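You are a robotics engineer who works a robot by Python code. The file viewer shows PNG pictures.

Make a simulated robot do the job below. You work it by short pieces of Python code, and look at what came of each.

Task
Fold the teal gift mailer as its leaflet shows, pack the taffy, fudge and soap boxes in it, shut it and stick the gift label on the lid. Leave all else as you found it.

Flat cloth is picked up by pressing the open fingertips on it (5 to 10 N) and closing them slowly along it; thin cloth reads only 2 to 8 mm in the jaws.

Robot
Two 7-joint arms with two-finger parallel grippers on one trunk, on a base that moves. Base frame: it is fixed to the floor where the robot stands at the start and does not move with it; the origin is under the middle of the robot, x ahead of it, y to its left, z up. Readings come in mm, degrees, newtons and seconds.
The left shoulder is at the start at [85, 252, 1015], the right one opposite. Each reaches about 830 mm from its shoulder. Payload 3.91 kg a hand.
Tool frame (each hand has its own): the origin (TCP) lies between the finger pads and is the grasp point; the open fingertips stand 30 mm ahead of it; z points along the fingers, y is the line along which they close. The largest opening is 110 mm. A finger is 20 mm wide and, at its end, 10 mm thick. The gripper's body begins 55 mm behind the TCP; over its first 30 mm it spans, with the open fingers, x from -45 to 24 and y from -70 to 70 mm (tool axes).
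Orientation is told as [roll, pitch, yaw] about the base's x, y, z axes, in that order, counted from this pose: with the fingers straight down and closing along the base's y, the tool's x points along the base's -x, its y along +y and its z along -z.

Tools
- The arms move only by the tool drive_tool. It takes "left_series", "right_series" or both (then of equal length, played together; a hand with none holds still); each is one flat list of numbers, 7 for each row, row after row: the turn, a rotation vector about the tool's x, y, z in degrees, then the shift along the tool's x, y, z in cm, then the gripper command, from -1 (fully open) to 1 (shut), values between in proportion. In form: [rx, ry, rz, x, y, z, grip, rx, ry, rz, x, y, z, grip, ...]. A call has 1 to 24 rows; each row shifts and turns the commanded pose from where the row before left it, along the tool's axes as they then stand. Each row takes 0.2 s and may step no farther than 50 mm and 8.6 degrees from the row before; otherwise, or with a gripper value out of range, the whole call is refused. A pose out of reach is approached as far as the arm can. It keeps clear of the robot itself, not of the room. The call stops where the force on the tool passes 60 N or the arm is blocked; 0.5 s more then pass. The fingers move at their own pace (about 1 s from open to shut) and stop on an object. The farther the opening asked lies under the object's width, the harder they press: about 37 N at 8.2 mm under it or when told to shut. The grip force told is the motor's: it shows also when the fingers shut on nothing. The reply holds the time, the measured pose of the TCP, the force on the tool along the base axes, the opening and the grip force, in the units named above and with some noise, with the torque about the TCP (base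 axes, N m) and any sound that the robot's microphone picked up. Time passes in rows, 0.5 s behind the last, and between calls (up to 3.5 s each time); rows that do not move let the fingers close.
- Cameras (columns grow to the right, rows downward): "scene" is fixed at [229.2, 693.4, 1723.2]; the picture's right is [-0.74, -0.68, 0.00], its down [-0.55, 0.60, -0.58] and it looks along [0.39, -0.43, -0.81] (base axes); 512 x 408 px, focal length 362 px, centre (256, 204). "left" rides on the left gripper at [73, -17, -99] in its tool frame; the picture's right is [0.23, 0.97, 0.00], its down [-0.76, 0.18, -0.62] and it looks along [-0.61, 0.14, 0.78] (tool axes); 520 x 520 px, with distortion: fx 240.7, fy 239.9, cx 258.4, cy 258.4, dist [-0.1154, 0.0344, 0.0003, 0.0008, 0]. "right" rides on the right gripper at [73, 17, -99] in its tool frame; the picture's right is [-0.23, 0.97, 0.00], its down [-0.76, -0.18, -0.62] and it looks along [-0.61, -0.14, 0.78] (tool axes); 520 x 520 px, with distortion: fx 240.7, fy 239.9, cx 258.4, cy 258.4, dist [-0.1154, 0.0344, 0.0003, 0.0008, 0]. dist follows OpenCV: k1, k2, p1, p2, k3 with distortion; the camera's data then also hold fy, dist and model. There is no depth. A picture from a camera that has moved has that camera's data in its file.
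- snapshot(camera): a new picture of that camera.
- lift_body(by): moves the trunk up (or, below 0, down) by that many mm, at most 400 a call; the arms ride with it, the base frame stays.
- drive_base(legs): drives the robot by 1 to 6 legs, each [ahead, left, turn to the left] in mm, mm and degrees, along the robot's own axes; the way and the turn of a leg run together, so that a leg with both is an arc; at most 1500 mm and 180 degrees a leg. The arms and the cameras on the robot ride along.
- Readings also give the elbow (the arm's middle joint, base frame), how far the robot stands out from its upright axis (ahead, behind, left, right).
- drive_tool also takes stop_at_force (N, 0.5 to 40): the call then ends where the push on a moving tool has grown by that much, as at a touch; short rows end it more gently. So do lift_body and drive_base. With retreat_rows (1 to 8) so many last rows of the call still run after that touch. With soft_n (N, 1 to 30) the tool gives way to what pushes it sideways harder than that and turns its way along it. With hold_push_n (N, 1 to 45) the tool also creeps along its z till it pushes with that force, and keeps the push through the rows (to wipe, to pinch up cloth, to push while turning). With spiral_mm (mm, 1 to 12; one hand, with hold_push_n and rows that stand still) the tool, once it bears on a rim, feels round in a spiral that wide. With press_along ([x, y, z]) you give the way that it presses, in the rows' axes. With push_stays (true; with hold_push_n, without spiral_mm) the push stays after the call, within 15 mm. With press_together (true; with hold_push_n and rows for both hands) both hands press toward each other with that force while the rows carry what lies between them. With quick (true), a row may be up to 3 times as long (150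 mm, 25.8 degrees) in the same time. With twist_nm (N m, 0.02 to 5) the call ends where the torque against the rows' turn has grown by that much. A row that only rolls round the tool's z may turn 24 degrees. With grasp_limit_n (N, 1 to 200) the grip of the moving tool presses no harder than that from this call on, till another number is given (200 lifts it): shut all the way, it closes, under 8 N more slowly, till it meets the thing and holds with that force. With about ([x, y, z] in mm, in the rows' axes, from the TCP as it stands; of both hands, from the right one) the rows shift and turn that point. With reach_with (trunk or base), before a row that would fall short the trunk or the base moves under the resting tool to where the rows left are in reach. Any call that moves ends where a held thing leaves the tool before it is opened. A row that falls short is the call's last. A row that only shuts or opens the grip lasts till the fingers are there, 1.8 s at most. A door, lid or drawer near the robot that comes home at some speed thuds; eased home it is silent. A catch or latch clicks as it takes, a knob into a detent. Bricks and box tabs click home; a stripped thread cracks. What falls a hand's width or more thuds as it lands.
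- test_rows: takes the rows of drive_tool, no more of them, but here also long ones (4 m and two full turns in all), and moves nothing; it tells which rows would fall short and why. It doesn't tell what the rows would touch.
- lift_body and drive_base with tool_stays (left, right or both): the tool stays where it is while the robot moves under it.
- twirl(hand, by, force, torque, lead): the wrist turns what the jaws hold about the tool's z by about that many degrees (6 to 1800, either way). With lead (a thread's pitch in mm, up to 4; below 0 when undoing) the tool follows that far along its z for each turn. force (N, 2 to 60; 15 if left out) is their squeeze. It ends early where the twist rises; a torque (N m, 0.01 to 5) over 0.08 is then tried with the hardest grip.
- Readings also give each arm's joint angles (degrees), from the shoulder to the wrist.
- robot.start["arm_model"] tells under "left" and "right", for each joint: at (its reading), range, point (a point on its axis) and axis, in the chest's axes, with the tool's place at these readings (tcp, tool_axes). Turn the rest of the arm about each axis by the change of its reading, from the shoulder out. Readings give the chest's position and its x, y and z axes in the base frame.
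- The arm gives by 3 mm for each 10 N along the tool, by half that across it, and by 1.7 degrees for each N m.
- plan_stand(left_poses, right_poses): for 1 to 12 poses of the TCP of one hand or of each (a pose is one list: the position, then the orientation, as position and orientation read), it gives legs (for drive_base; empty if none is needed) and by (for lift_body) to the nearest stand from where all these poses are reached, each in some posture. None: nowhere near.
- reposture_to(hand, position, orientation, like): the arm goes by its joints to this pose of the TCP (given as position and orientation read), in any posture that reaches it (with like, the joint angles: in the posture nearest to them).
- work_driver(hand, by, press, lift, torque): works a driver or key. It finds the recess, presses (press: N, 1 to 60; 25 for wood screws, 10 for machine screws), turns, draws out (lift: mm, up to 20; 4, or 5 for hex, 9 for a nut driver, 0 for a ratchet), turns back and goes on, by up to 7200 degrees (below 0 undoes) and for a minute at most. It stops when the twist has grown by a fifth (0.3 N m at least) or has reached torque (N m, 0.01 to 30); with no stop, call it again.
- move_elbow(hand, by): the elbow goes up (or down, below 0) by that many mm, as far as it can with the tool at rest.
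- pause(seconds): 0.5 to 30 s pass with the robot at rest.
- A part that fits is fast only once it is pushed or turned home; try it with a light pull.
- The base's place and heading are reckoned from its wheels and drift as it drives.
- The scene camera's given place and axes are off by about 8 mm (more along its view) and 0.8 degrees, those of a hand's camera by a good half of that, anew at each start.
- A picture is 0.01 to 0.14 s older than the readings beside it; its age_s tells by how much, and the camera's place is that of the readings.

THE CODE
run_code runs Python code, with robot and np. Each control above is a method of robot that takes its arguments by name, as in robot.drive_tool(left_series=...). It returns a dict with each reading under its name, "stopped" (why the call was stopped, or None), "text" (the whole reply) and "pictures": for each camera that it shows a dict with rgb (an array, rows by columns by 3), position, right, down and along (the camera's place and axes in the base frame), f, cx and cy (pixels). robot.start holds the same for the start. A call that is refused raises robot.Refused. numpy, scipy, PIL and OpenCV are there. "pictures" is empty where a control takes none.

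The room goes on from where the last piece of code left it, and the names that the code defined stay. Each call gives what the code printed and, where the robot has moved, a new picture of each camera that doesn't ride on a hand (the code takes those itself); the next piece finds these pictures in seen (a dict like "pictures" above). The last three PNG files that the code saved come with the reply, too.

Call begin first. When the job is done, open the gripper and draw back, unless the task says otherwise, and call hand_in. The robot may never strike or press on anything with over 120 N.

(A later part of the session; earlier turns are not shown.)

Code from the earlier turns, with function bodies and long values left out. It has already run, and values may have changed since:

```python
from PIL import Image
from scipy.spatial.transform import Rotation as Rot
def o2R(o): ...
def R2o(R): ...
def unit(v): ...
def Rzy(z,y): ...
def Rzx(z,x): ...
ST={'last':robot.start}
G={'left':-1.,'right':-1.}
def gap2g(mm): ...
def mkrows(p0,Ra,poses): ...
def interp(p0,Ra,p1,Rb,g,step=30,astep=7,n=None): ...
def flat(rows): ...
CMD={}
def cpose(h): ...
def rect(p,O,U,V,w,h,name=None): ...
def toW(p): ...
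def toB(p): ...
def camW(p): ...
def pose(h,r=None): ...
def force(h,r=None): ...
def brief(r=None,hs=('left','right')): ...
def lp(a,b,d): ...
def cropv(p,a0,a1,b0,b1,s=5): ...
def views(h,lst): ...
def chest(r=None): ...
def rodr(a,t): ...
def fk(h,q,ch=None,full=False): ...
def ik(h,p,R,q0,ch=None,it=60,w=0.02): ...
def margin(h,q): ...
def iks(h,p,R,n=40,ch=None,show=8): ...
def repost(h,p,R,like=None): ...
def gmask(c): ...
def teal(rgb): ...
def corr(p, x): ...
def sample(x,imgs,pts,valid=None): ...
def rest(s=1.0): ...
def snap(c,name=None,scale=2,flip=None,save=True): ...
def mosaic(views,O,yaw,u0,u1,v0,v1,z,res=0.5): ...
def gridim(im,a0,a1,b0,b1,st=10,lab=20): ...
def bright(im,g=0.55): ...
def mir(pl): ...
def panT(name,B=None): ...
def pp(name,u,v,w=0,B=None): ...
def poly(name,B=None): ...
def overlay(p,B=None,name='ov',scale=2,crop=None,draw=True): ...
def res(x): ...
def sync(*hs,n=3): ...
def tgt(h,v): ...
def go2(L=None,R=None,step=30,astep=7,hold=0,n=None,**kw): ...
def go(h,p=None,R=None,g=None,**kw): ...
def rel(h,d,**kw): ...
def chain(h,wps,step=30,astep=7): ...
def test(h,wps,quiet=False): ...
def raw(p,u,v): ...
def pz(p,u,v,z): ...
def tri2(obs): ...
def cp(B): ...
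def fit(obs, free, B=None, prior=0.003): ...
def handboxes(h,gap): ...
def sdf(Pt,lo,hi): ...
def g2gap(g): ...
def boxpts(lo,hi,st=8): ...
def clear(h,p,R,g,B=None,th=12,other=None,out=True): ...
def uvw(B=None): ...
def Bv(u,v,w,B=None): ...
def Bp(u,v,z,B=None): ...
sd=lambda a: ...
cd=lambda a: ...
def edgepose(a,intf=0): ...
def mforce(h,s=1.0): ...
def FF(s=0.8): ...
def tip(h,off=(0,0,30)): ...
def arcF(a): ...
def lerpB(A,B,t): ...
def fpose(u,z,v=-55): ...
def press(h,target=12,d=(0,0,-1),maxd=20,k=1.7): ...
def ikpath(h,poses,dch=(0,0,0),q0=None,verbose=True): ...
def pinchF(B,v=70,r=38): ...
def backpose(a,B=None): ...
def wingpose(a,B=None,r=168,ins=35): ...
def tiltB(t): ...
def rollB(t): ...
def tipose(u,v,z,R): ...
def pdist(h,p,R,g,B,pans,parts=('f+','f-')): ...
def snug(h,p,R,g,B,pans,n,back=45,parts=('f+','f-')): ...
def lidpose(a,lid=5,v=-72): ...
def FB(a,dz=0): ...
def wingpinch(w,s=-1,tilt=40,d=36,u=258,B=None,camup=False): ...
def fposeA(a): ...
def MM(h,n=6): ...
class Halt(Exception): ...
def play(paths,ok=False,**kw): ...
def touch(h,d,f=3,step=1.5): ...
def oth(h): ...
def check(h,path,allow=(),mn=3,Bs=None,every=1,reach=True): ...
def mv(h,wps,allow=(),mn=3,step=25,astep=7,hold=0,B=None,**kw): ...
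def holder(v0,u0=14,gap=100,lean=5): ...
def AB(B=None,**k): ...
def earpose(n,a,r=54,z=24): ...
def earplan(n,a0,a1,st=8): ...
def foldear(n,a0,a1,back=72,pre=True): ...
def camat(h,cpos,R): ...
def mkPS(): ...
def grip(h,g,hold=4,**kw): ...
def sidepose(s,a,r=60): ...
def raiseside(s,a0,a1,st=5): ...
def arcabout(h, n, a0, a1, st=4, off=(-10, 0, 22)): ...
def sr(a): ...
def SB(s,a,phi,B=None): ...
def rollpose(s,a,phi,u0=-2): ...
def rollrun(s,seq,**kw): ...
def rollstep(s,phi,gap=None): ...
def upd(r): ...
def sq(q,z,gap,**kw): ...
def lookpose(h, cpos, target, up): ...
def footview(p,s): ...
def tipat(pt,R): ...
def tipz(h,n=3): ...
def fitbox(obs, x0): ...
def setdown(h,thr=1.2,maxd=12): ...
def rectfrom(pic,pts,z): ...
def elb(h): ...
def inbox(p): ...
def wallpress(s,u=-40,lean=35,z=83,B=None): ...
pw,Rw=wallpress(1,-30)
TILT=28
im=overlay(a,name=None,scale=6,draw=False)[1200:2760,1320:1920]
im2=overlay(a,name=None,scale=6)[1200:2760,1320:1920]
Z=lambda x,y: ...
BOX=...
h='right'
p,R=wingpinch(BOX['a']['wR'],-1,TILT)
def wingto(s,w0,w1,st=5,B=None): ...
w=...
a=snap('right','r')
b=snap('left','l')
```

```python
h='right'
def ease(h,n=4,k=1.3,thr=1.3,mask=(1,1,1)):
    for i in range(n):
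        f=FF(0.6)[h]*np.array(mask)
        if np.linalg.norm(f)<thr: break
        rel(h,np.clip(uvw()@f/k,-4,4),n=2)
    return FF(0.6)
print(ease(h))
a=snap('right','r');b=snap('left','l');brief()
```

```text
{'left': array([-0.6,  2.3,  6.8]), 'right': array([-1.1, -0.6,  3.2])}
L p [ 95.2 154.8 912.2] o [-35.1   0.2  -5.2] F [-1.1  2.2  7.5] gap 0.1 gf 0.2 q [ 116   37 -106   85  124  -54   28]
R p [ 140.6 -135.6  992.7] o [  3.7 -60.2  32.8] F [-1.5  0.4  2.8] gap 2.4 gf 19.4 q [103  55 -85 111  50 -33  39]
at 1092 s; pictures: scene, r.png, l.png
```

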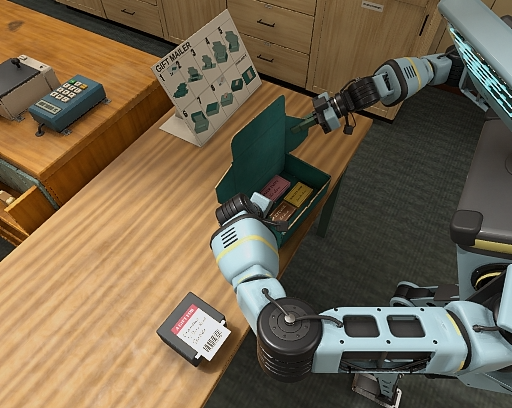

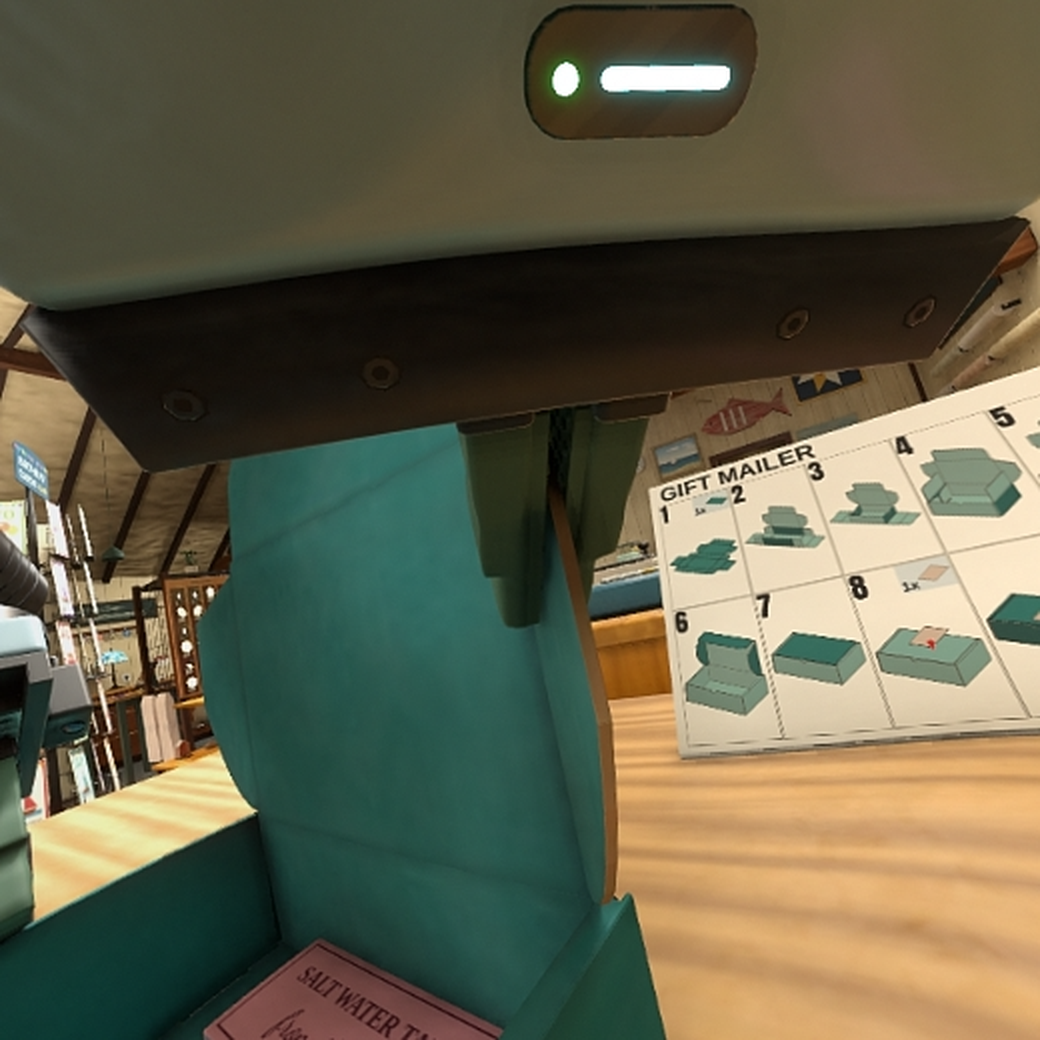

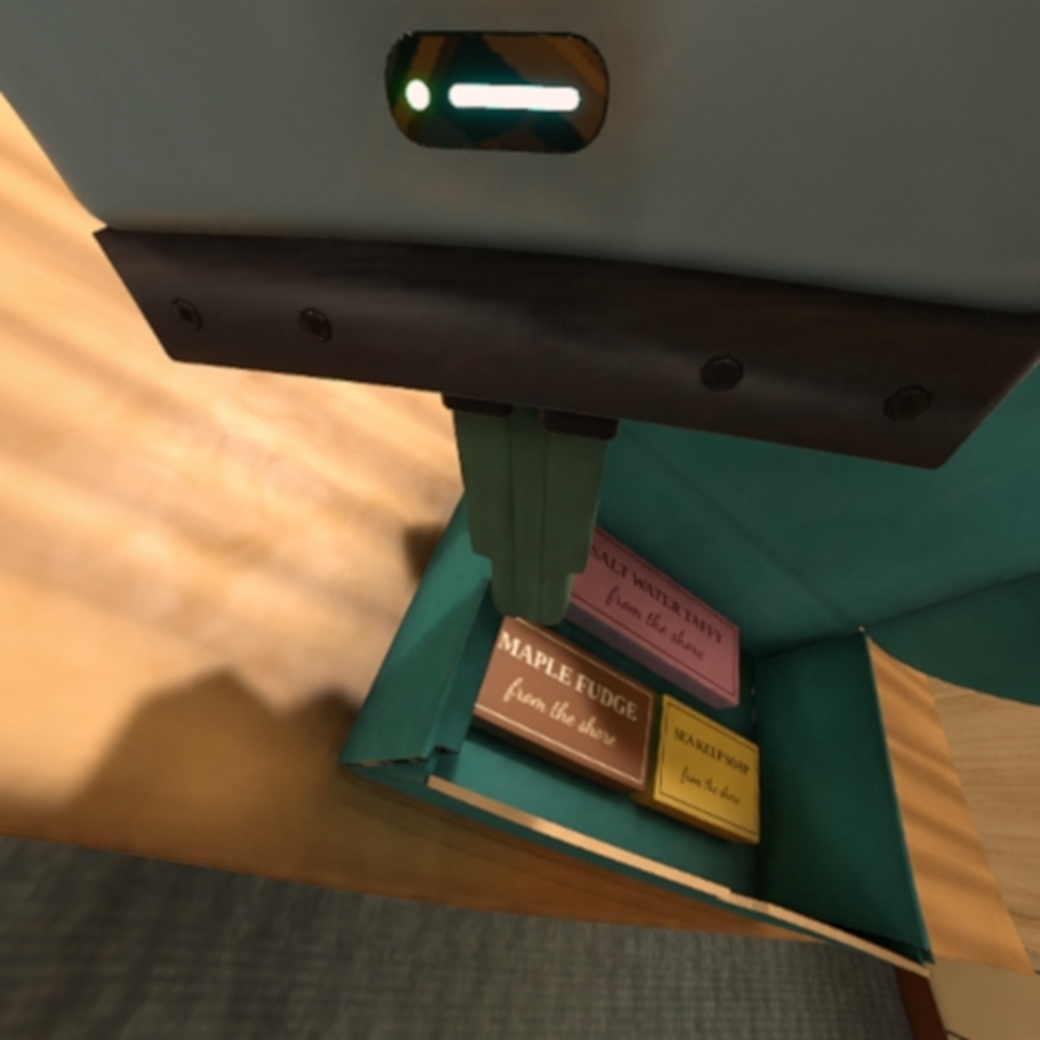

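```python
BOX=fit([(b,'floor',-82.5,130,340,762,-1.5),(b,'F',-160.5,123.5,430,782,0),(b,'F',-160.5,-123.5,930,972,0),(b,'SR',82.5,-207,864,628,-1.5),(b,'floor',80.5,-119,757,660,1.5),
 (a,'SR',82.5,-207,630,893,-1.5),(a,'SL',82.5,207,258,812,0),(a,'wL',289,187,198,622,1.5),(a,'wR',230,-187,604,718,0),(a,'wR',168,-137,608,900,0)],['x','y','yaw','F','lid','wR'],AB(wR=48,tuck=0),prior=0.02)
overlay(a,name='r');overlay(b,name='l')
p,R=pose('right');p2,R2=wingpinch(BOX['a']['wR'],-1,TILT);print(R2.T@(p-p2),Rot.from_matrix(R2.T@R).as_rotvec(degrees=True),CMD['right'][0]-p)
```

```text
{'x': 108.6, 'y': 18.4, 'yaw': -6.9, 'F': 85.6, 'lid': -3.9, 'wR': 49.3} res [ 3.5  0.1 -0.7 -0.9  1.1  0.6  0.6 -0.7  3.1  3.2 -2.8 -1.3  0.2  0.  -1.6 -0.7 -0.2 -0.7 -0.1 -0.6]
[-4.4  1.3 11.1] [-1.6 -1.1 -1.8] [ 1.4 -0.6 -0.8]
at 1092 s; pictures: r.png, l.png
```

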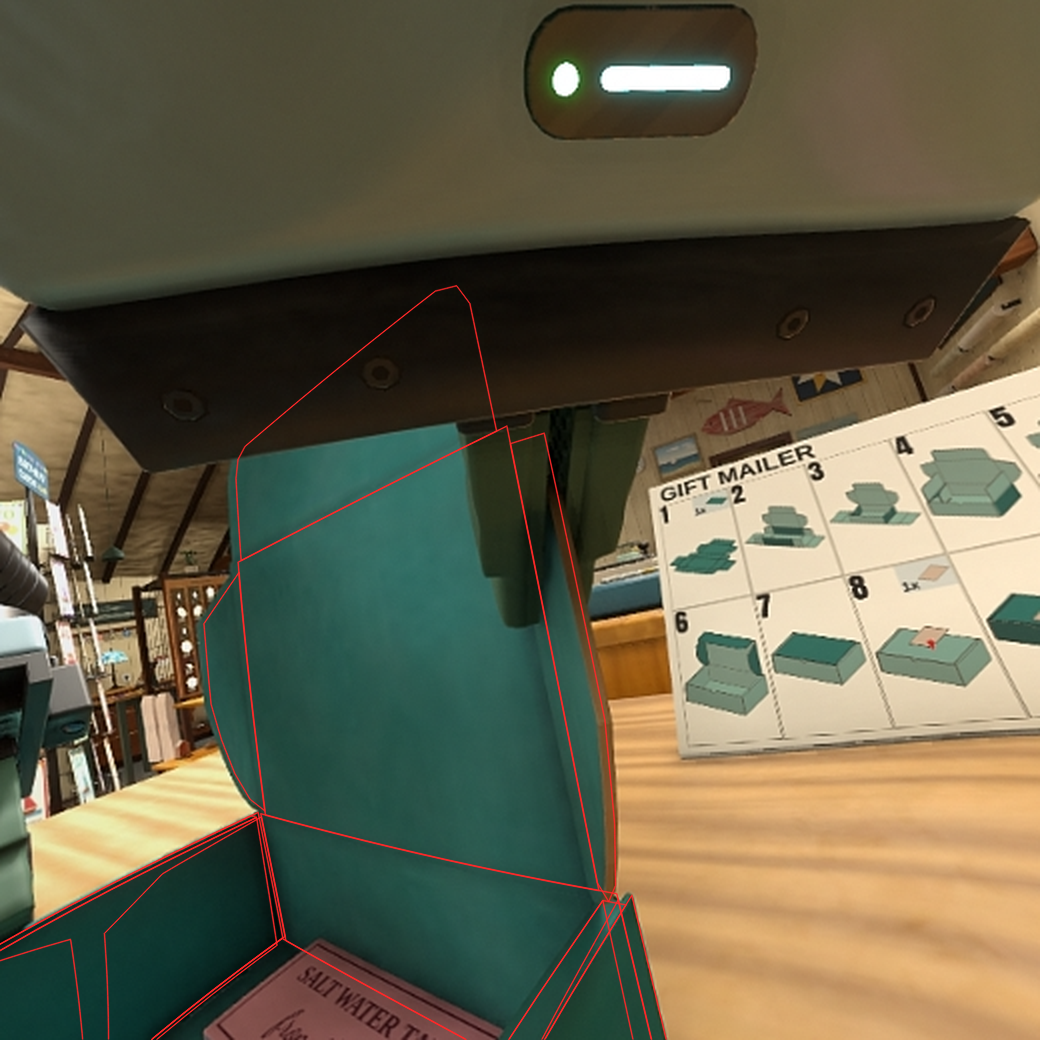

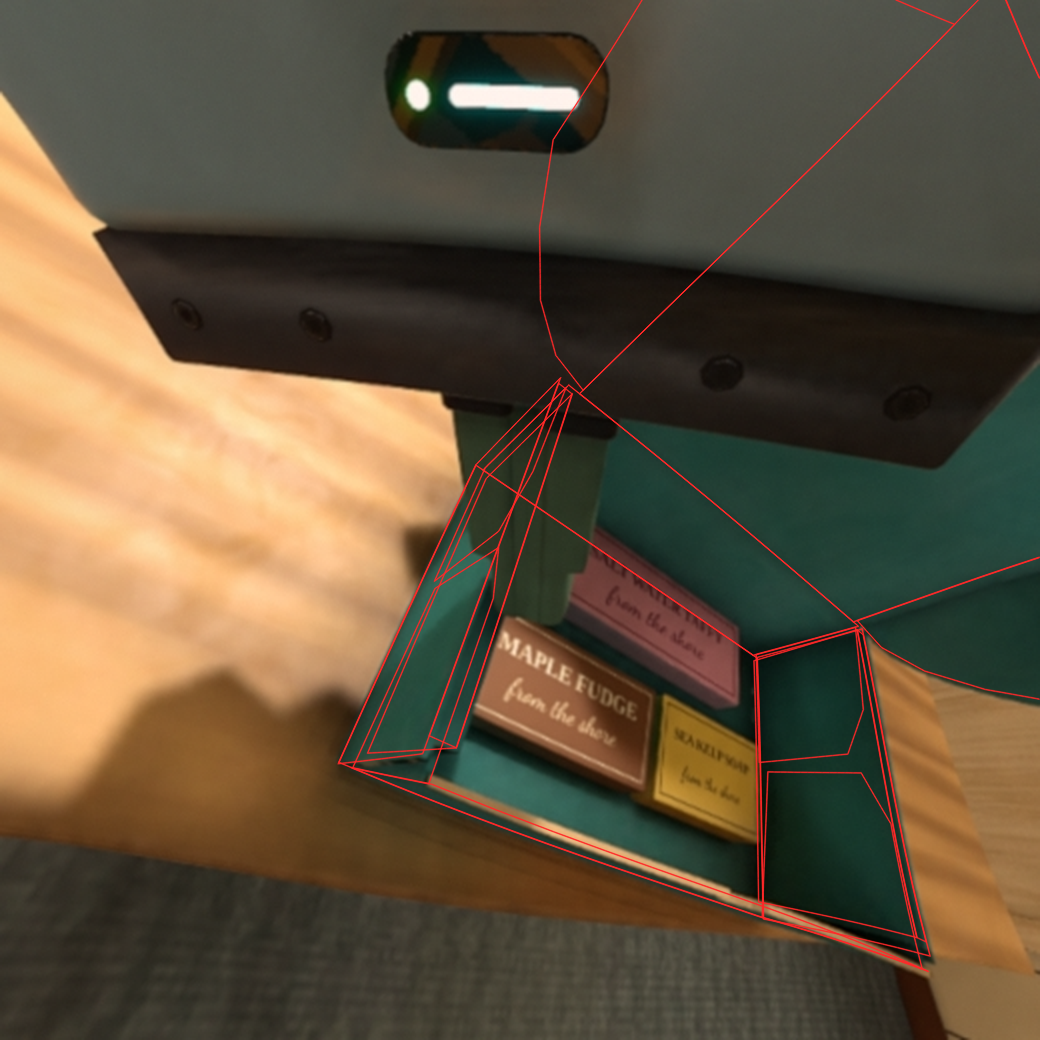

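```python
def turn(h,name,a0,a1,st=5,B=None,quiet=False):
    # carry the hand rigidly with panel name from angle a0 to a1
    B=B or BOX;Ra,ta=panT(name,AB(B,**{name:a0}));p,R=CMD[h];pl=Ra.T@(p-ta);Rl=Ra.T@R
    n=int(np.ceil(abs(a1-a0)/st));pa=[]
    for x in np.linspace(a0,a1,n+1)[1:]:
        Rb,tb=panT(name,AB(B,**{name:x}));pa.append((tb+Rb@pl,Rb@Rl,G[h]))
    play({h:pa});f=FF(0.6)
    if not quiet: print(name,a1,f,ST['last'][h+'_finger_gap'])
    return f
h='right'
turn(h,'wR',49.3,30)
grip(h,gap2g(22),hold=4);print(FF(0.6));sync(h)
BOX['a']['wR']=28
p,R=wingpinch(28,-1,TILT,d=38);go(h,p,R,step=6);print(FF(0.6))
a=snap('right','r');overlay(a,name='r');b=snap('left','l');overlay(b,name='l')
```

```text
wR 30 {'left': array([0.9, 1.2, 6.9]), 'right': array([-1.8,  2.9,  3.8])} 2.8
{'left': array([-0. ,  1.9,  6.9]), 'right': array([-0.4, -0.2, -0.1])}
{'left': array([-0.1,  1.4,  6.8]), 'right': array([0.2, 0.2, 0.1])}
at 1100 s; pictures: scene, r.png, l.png
```

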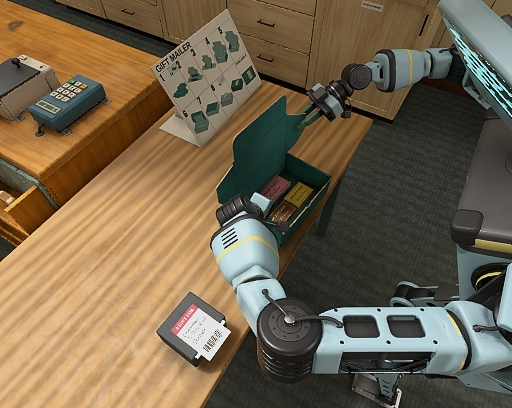

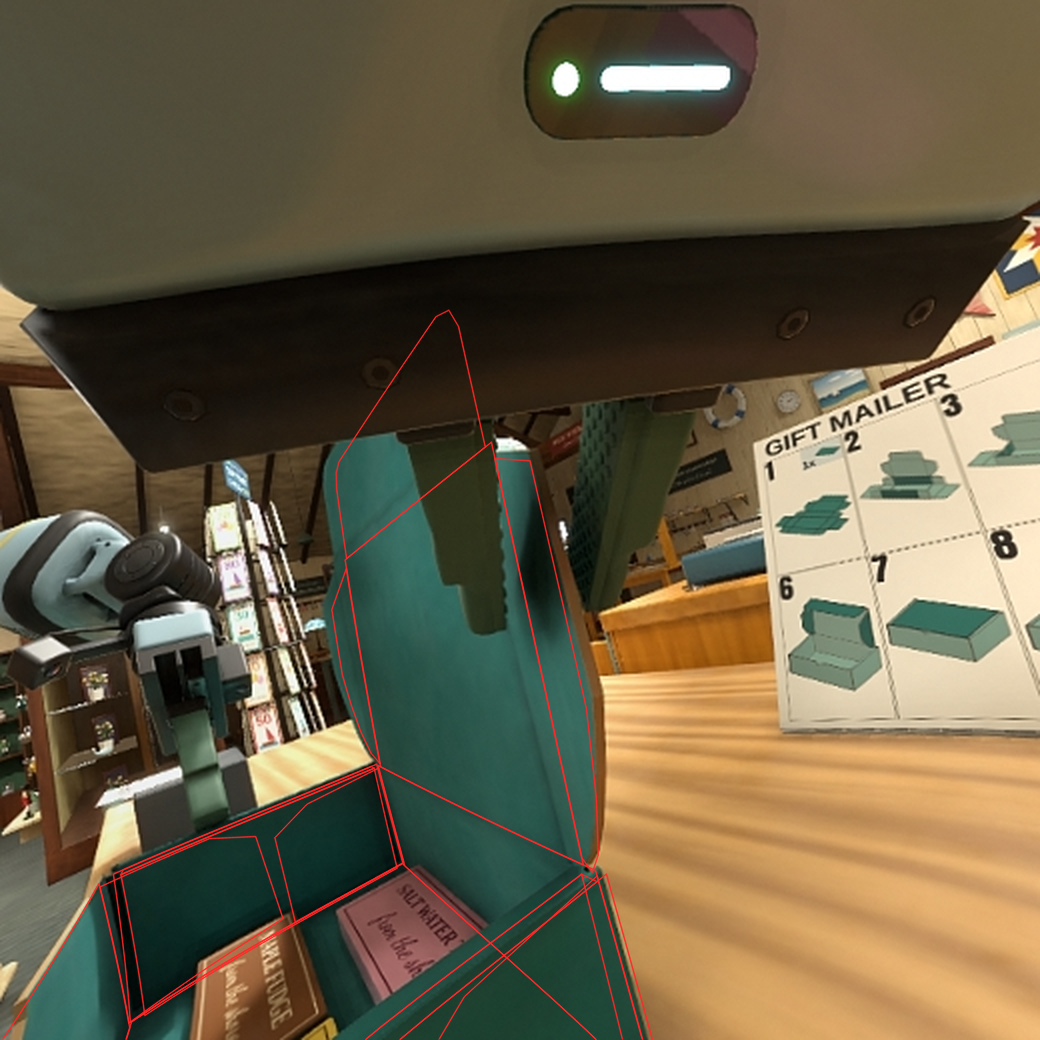

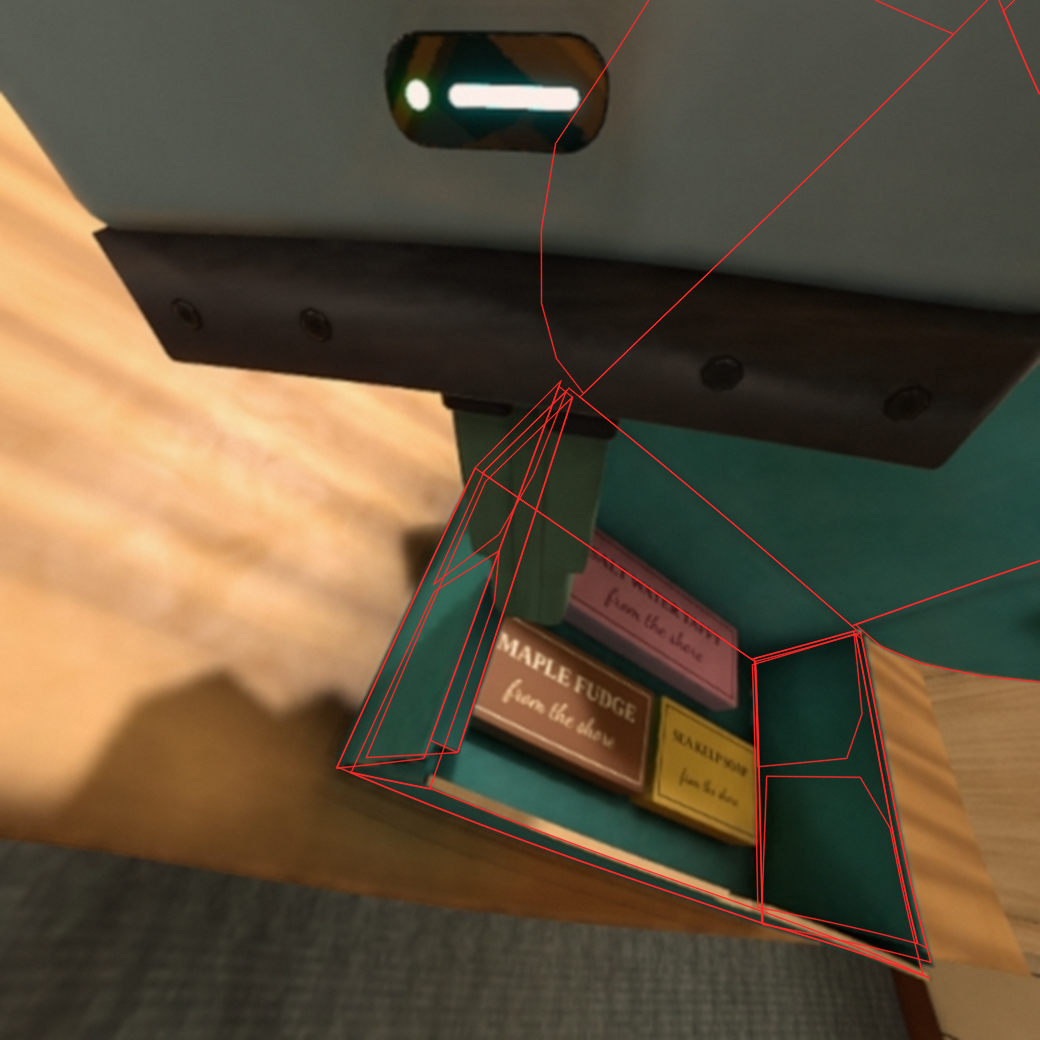

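```python
h='right'
BOX['a'].update(lid=-2.5,wR=24)
p,R=wingpinch(24,-1,TILT,d=38);go(h,p,R,step=6)
print([ (w,{k:v for k,v in clear(h,*wingpinch(w,-1,TILT,d=38),gap2g(3),AB(wR=w),out=False,other=oth(h)).items() if not(k[0]=='f' and k.endswith('wR'))}) for w in(100,120,132)])
grip(h,1,hold=7,grasp_limit_n=20);print(FF(),ST['last'][h+'_finger_gap'])
w=24
for w1 in(45,65,85,100,112):
    f=turn(h,'wR',w,w1);w=w1
    if np.linalg.norm(f[h])>8: break
a=snap('right','r');overlay(a,AB(wR=w),name='r');b=snap('left','l');overlay(b,AB(wR=w),name='l');brief()
```

```text
[(100, {}), (120, {}), (132, {})]
{'left': array([0.5, 0.1, 6.9]), 'right': array([-1.1,  3.3,  2. ])} 2.5
wR 45 {'left': array([0.6, 0.5, 7.3]), 'right': array([-0.4,  1.4,  2.8])} 2.5
wR 65 {'left': array([0.8, 0. , 7.1]), 'right': array([-0.1, -0.8,  2.2])} 2.5
wR 85 {'left': array([0.8, 0.5, 6.9]), 'right': array([ 0.6, -2.1,  2.6])} 2.5
wR 100 {'left': array([0.4, 0.3, 7. ]), 'right': array([ 0.4, -2.2,  2.8])} 2.5
wR 112 {'left': array([0.8, 0.7, 6.9]), 'right': array([-0.7, -2.8,  2.7])} 2.5
L p [ 96.9 153.7 911.7] o [-35.3  -0.2  -5.2] F [1.2 0.8 7. ] gap 0.1 gf 0.1 q [ 116   37 -106   86  124  -53   28]
R p [125.7 -80.9 992.3] o [ -1.7 -59.9 -28. ] F [-0.3 -2.4  1.5] gap 2.5 gf 19.7 q [ 100   19  -82  103   16 -112   96]
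at 1113 s; pictures: scene, r.png, l.png
```

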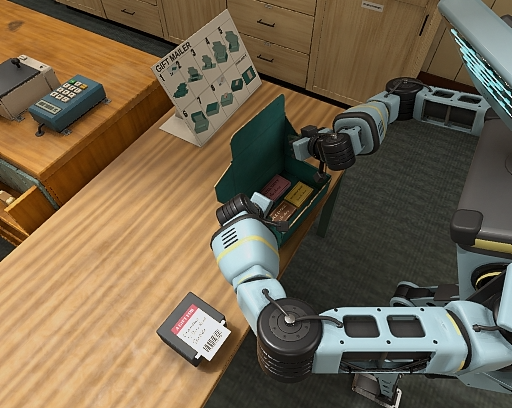

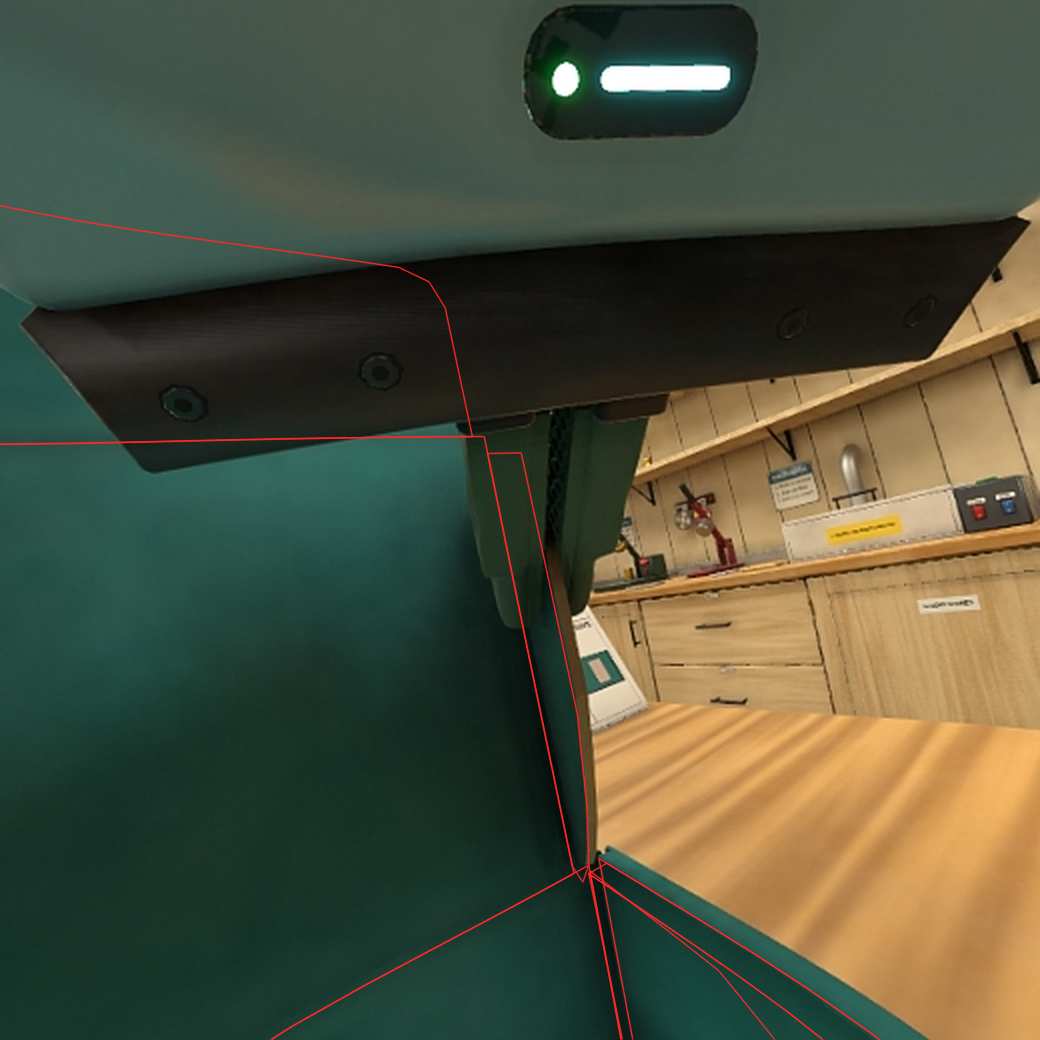

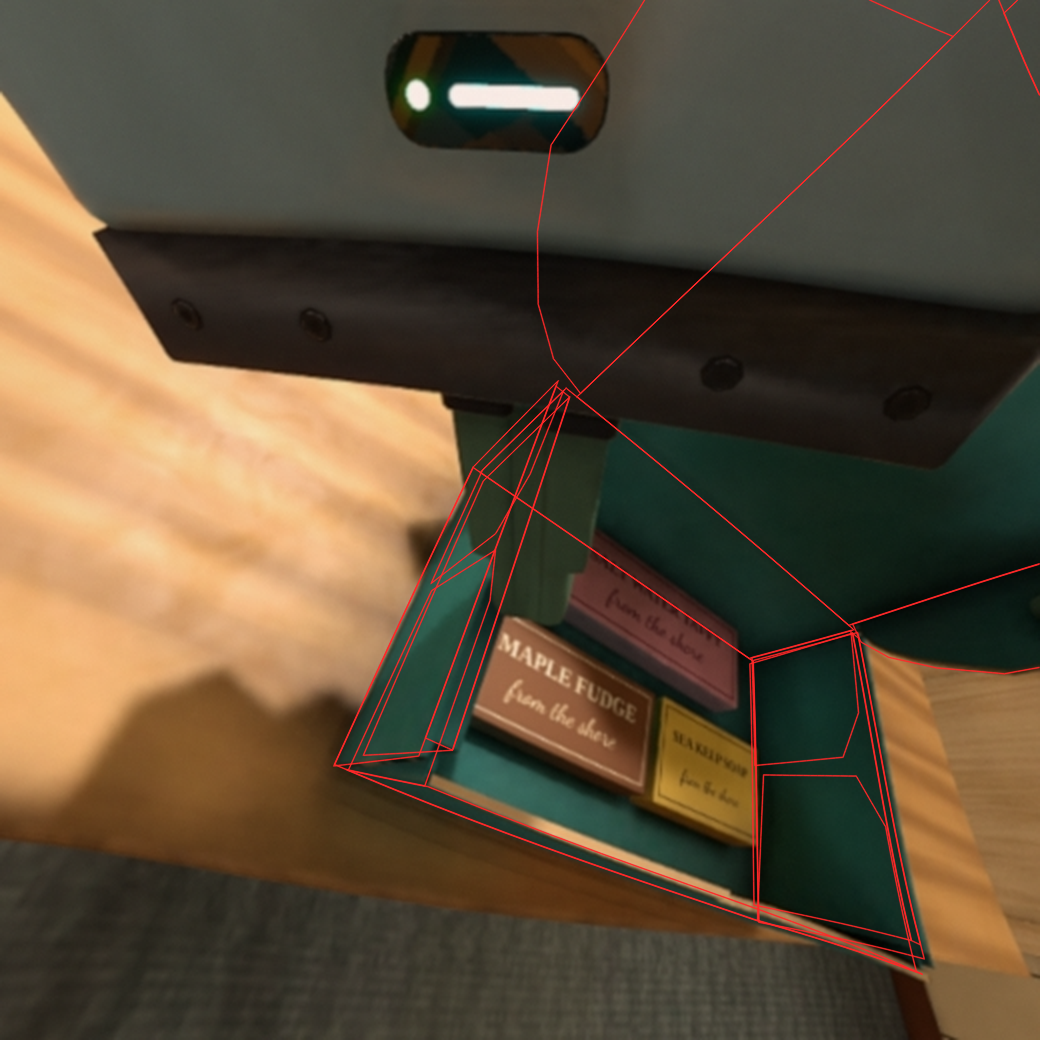

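```python
h='right'
print(robot.start['arm_model']['right']['range'])
assert test(h,[wingpinch(x,-1,TILT,d=38) for x in (118,124,131)])
for w1 in(122,130):
    f=turn(h,'wR',w,w1);w=w1
brief(hs=(h,))
turn(h,'wR',130,92)
grip(h,gap2g(24),hold=4);print(FF(0.6))
p,R=CMD[h];go(h,p-R[:,2]*55,step=15)
BOX['a']['wR']=90
a=snap('right','r');overlay(a,name='r');brief()
```

```text
[[-66.0, 170.0], [-23.0, 147.0], [-147.0, 147.0], [2.0, 144.0], [-164.0, 164.0], [-115.0, 115.0], [-172.0, 172.0]]
right every row is in reach
wR 122 {'left': array([0.8, 0.4, 6.7]), 'right': array([ 0.4, -2.4,  3.3])} 2.5
wR 130 {'left': array([0.5, 0.5, 6.5]), 'right': array([ 0.5, -2.3,  2.8])} 2.5
R p [137.6 -65.3 990.8] o [ -3.2 -60.  -44.6] F [-0.2 -2.9  3. ] gap 2.5 gf 20.3 q [ 113    8  -98   85   37 -115  116]
wR 92 {'left': array([-0.1,  0.1,  6.8]), 'right': array([ 1.3, -0.5,  2. ])} 2.5
{'left': array([0.1, 0.6, 7. ]), 'right': array([-0.1, -0. ,  0.2])}
L p [ 96.7 154.  911.7] o [-35.4   0.   -5.1] F [-0.1  0.3  6.7] gap 0.1 gf 0.6 q [ 116   37 -106   85  124  -53   28]
R p [  72.5  -93.6 1019.4] o [  0.1 -58.8  -9.3] F [-0.  -0.2  0.5] gap 24.4 gf 0.0 q [ 125   31 -106  126   33  -93  108]
at 1122 s; pictures: scene, r.png
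```

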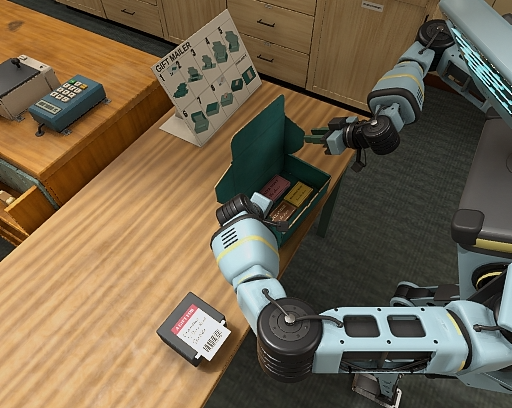

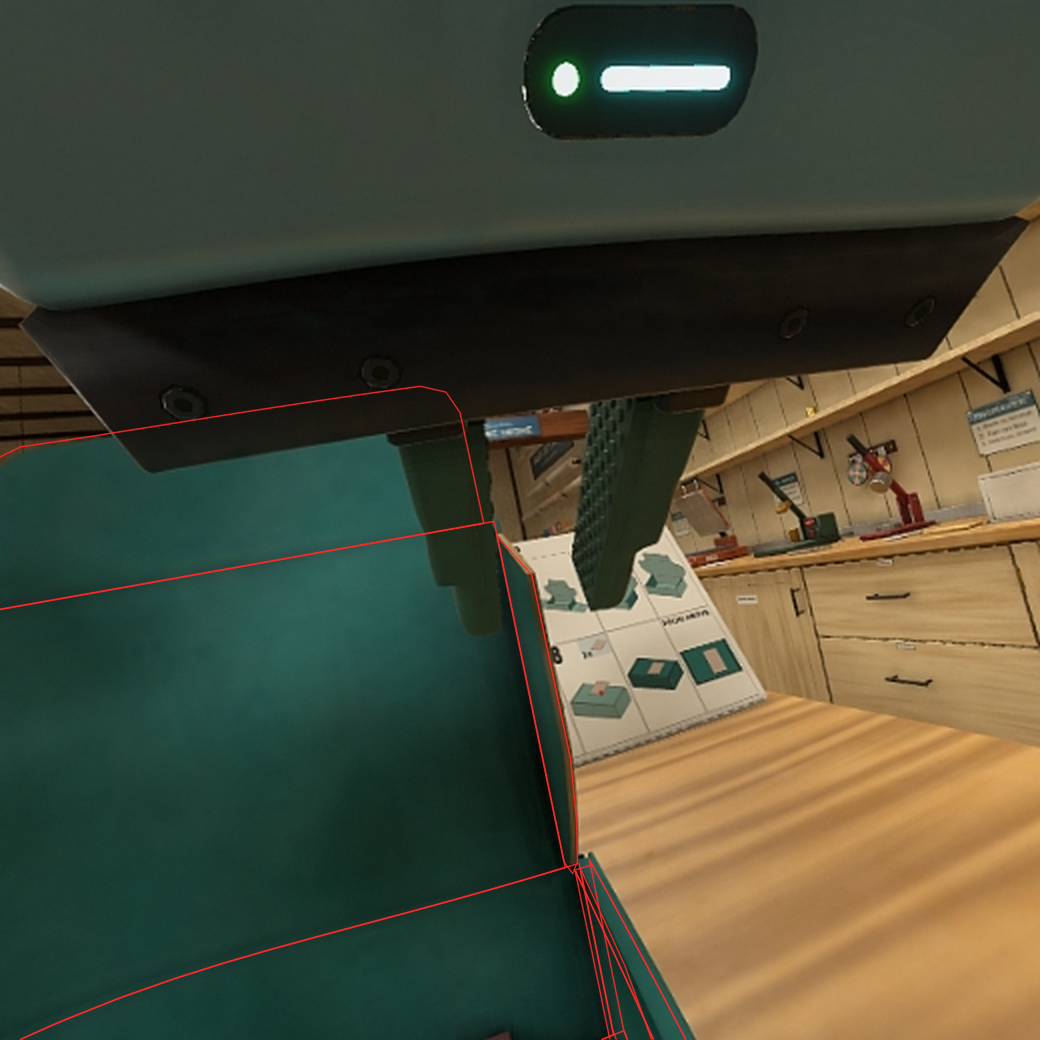

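```python
rel('left',[0,0,25]);
grip('right',gap2g(0.5),hold=3)
pw,Rw=wallpress(-1,-48)
mv('right',[(Bp(-60,-190,220),Rw),(pw+Bv(0,-20,50),Rw),(pw+[0,0,6],Rw)])
h='left';grip(h,gap2g(30),hold=3)
p,R=wingpinch(0,1,TILT,d=38)
mv(h,[(Bp(-35,220,200),None),(Bp(10,290,250),R),(p-R[:,2]*70,R)])
sync()
print(press('right',8))
a=snap('right','r');overlay(a,name='r');b=snap('left','l');overlay(b,name='l');brief()
```

```text
left left hand would fall short: row 22, 23 (row 22: the arm is stretched; short by 5.0 mm and 0.0 degrees; the last pose is in reach with the trunk moved by -150.0 mm; with reach_with the robot looks for a place from which the rows are in reach)
Traceback (most recent call last):
  File "code143", line 7, in <module>
    mv(h,[(Bp(-35,220,200),None),(Bp(10,290,250),R),(p-R[:,2]*70,R)])
    ~~^^^^^^^^^^^^^^^^^^^^^^^^^^^^^^^^^^^^^^^^^^^^^^^^^^^^^^^^^^^^^^^
  File "code69", line 21, in mv
    path=chain(h,wps,step,astep);check(h,path,allow,mn,B);return play({h:path+[path[-1]]*hold},**kw)
                                 ~~~~~^^^^^^^^^^^^^^^^^^^
  File "code69", line 19, in check
    if not test(h,sub,quiet=True): raise Halt()
                                   ^^^^^^^^^^^^
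Halt
at 1129 s; pictures: scene
```

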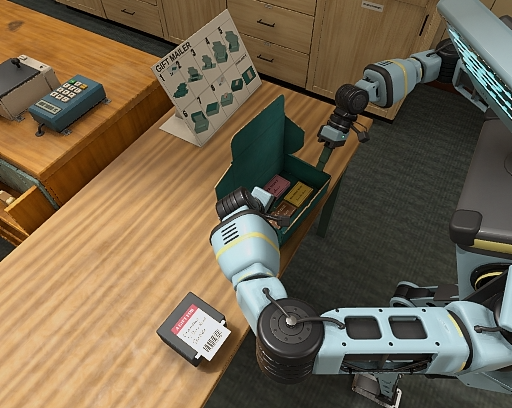

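```python
rel('right',[0,0,15])
r=upd(robot.drive_base(legs=[[35,0,0]],tool_stays='both'));print(r['stopped']);sync();print(chest()[0])
h='left'
mv(h,[(Bp(-35,220,200),None),(Bp(10,290,250),R),(p-R[:,2]*70,R)])
sync()
print(test(h,[wingpinch(x,1,TILT,d=38) for x in (0,20,40,60,80,100,110,118,124,131)]))
a=snap('right','r');overlay(a,name='r');b=snap('left','l');overlay(b,name='l');brief()
```

```text
None
[-380.9   34.6 1159.2]
left every row is in reach
True
L p [ 225.3  248.  1024.5] o [ -5.1 -62.  -92.4] F [-0.9 -0.   0.7] gap 30.0 gf 0.0 q [108  29 -77  37 141 -91 -88]
R p [  46.  -109.5  932.2] o [35.1  0.5 -7.3] F [ 0.1  0.2 -0.3] gap 0.0 gf 28.7 q [111  54 -95 114 101 -51  61]
at 1139 s; pictures: scene, r.png, l.png
```

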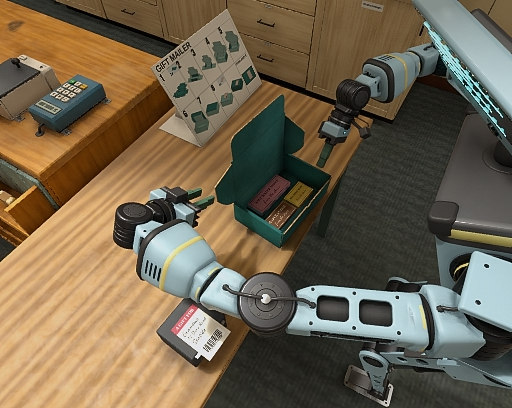

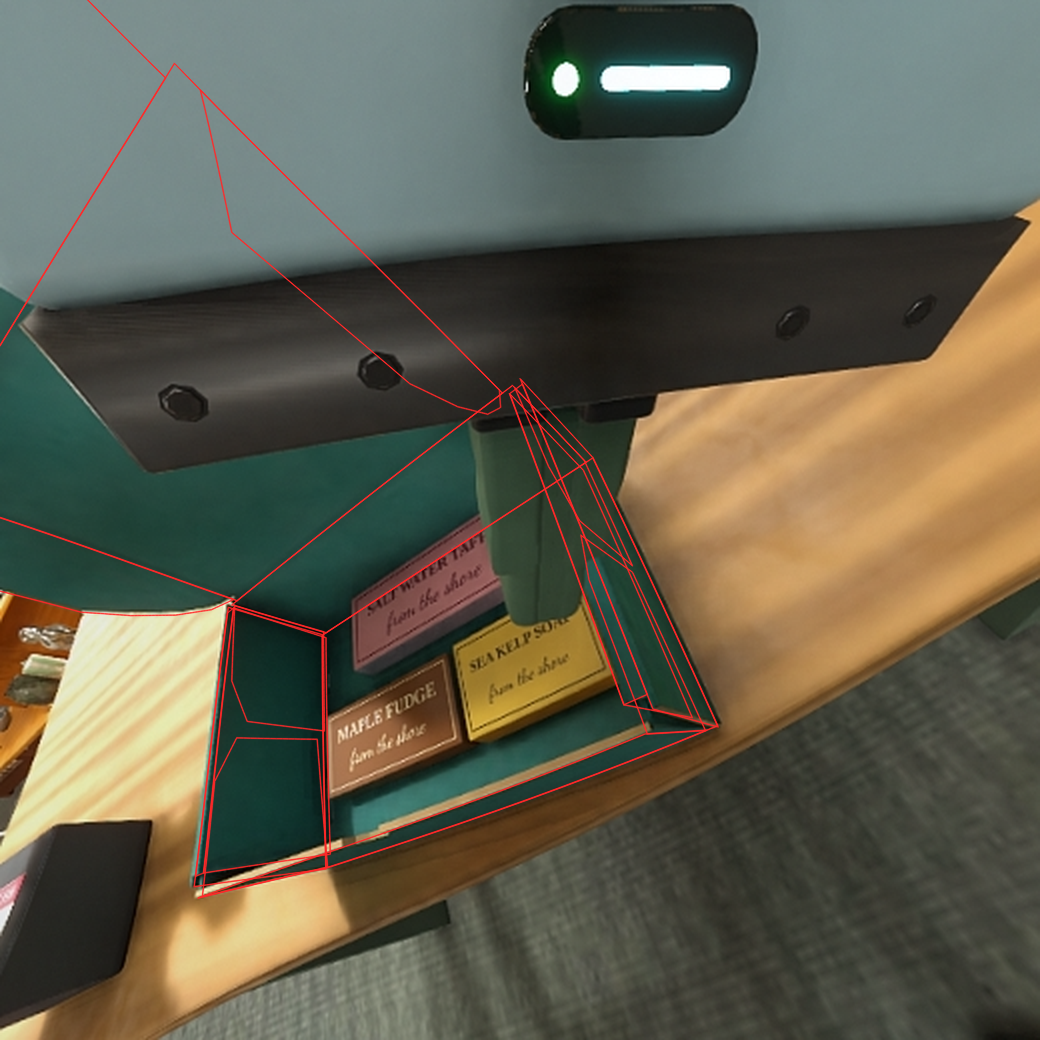

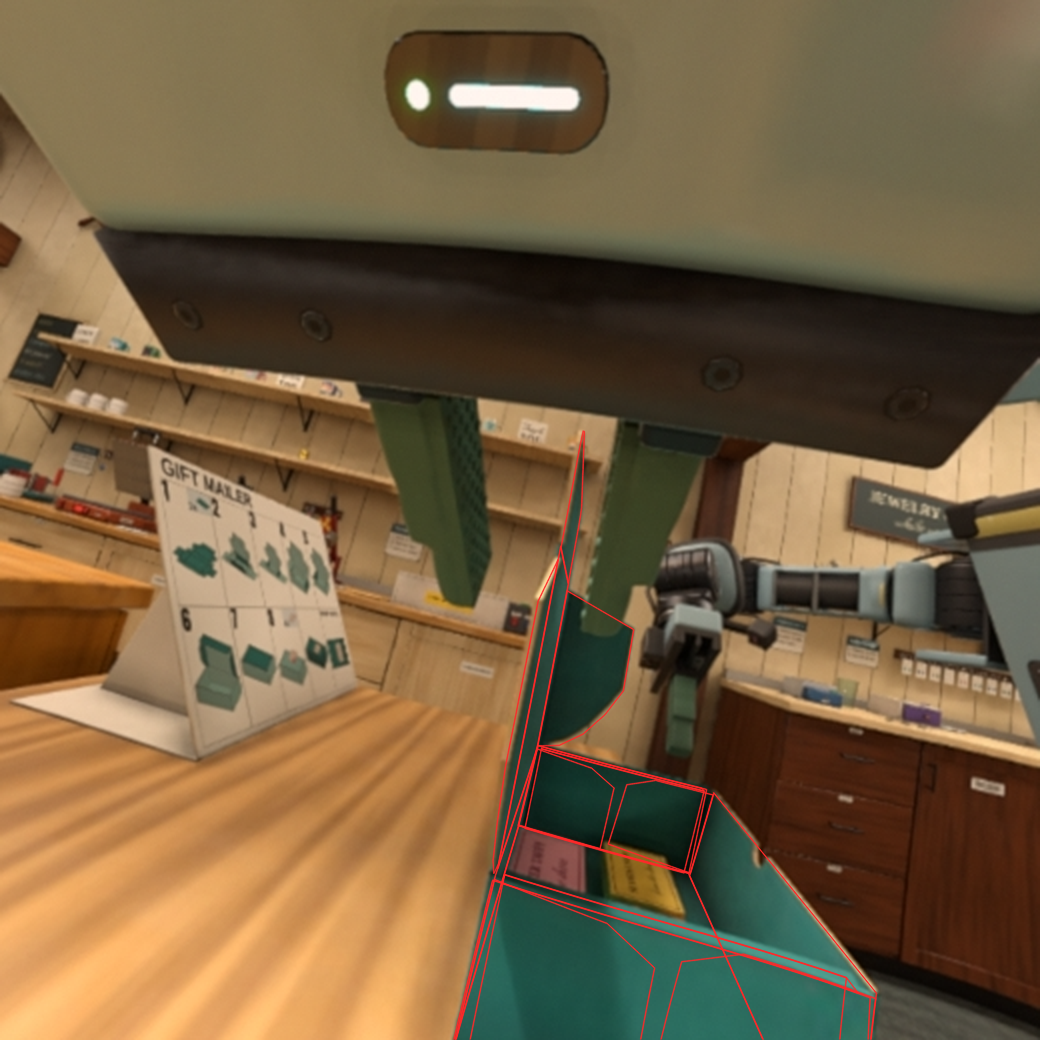

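```python
go('right',pw+[0,0,2],Rw,step=8);print(press('right',8))
h='left';BOX['a']['wL']=0
p,R=wingpinch(0,1,TILT,d=38)
mv(h,[(p,R)],step=12);print(FF())
grip(h,1,hold=7,grasp_limit_n=20);print(FF(),ST['last'][h+'_finger_gap'])
w=0
for w1 in(20,45,65,85,100,112,122,130):
    f=turn(h,'wL',w,w1);w=w1
    if np.linalg.norm(f[h])>8: print('force');break
brief(hs=(h,))
b=snap('left','l');overlay(b,AB(wL=w),name='l')
if w==130:
    turn(h,'wL',130,92)
    grip(h,gap2g(24),hold=4);print(FF(0.6))
    p,R=CMD[h];go(h,p-R[:,2]*55,step=15)
    BOX['a']['wL']=90
    b=snap('left','l2');overlay(b,name='l2');brief()
```

```text
(np.float64(8.009999999999998), 7.2188235294117655)
{'left': array([ 0.2, -0.1, -0.1]), 'right': array([-1.8, -0.1,  7.5])}
{'left': array([1.4, 1. , 2.6]), 'right': array([-1.2, -0.3,  7.5])} 2.3
wL 20 {'left': array([ 0.9,  1.4, -0.4]), 'right': array([-1.3, -0.1,  7.1])} 2.3
wL 45 {'left': array([1. , 0.5, 2.2]), 'right': array([-1.1, -0.2,  7.3])} 2.3
wL 65 {'left': array([ 0.1, -0.2,  0.7]), 'right': array([-0.9, -0.1,  7.1])} 2.3
wL 85 {'left': array([-0.7, -1.3,  1.9]), 'right': array([0.3, 0.6, 6.8])} 2.3
wL 100 {'left': array([-1. , -0.7,  2.3]), 'right': array([0.9, 0.7, 7.2])} 2.3
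wL 112 {'left': array([-2.4, -3. ,  2.4]), 'right': array([1. , 1.2, 6.7])} 2.3
wL 122 {'left': array([-1.5, -2.5,  2.1]), 'right': array([0.3, 1. , 7.1])} 2.3
wL 130 {'left': array([-1.2, -2.7,  3.2]), 'right': array([0.3, 1.4, 7.4])} 2.3
L p [151.9  89.1 994.4] o [  2.7 -60.1  30.6] F [-0.6 -2.7  3.3] gap 2.3 gf 19.9 q [ 108    8  -92   94   26 -114  107]
wL 92 {'left': array([-1.9, -1.8,  4.6]), 'right': array([1.2, 1.2, 6.5])} 2.3
{'left': array([-0. ,  0.1, -0. ]), 'right': array([-0.2,  0.6,  7.1])}
L p [  96.8  135.3 1021.4] o [ -0.1 -59.5  -5.2] F [ 0.8  0.1 -0.2] gap 24.7 gf 0.1 q [112  36 -94 130  25 -87  91]
R p [  44.5 -108.5  911.4] o [35.3 -0.2 -7.1] F [1.5 0.6 7.5] gap 0.0 gf 28.8 q [108  53 -96 113  98 -49  60]
at 1171 s; pictures: scene, l.png, l2.png
```

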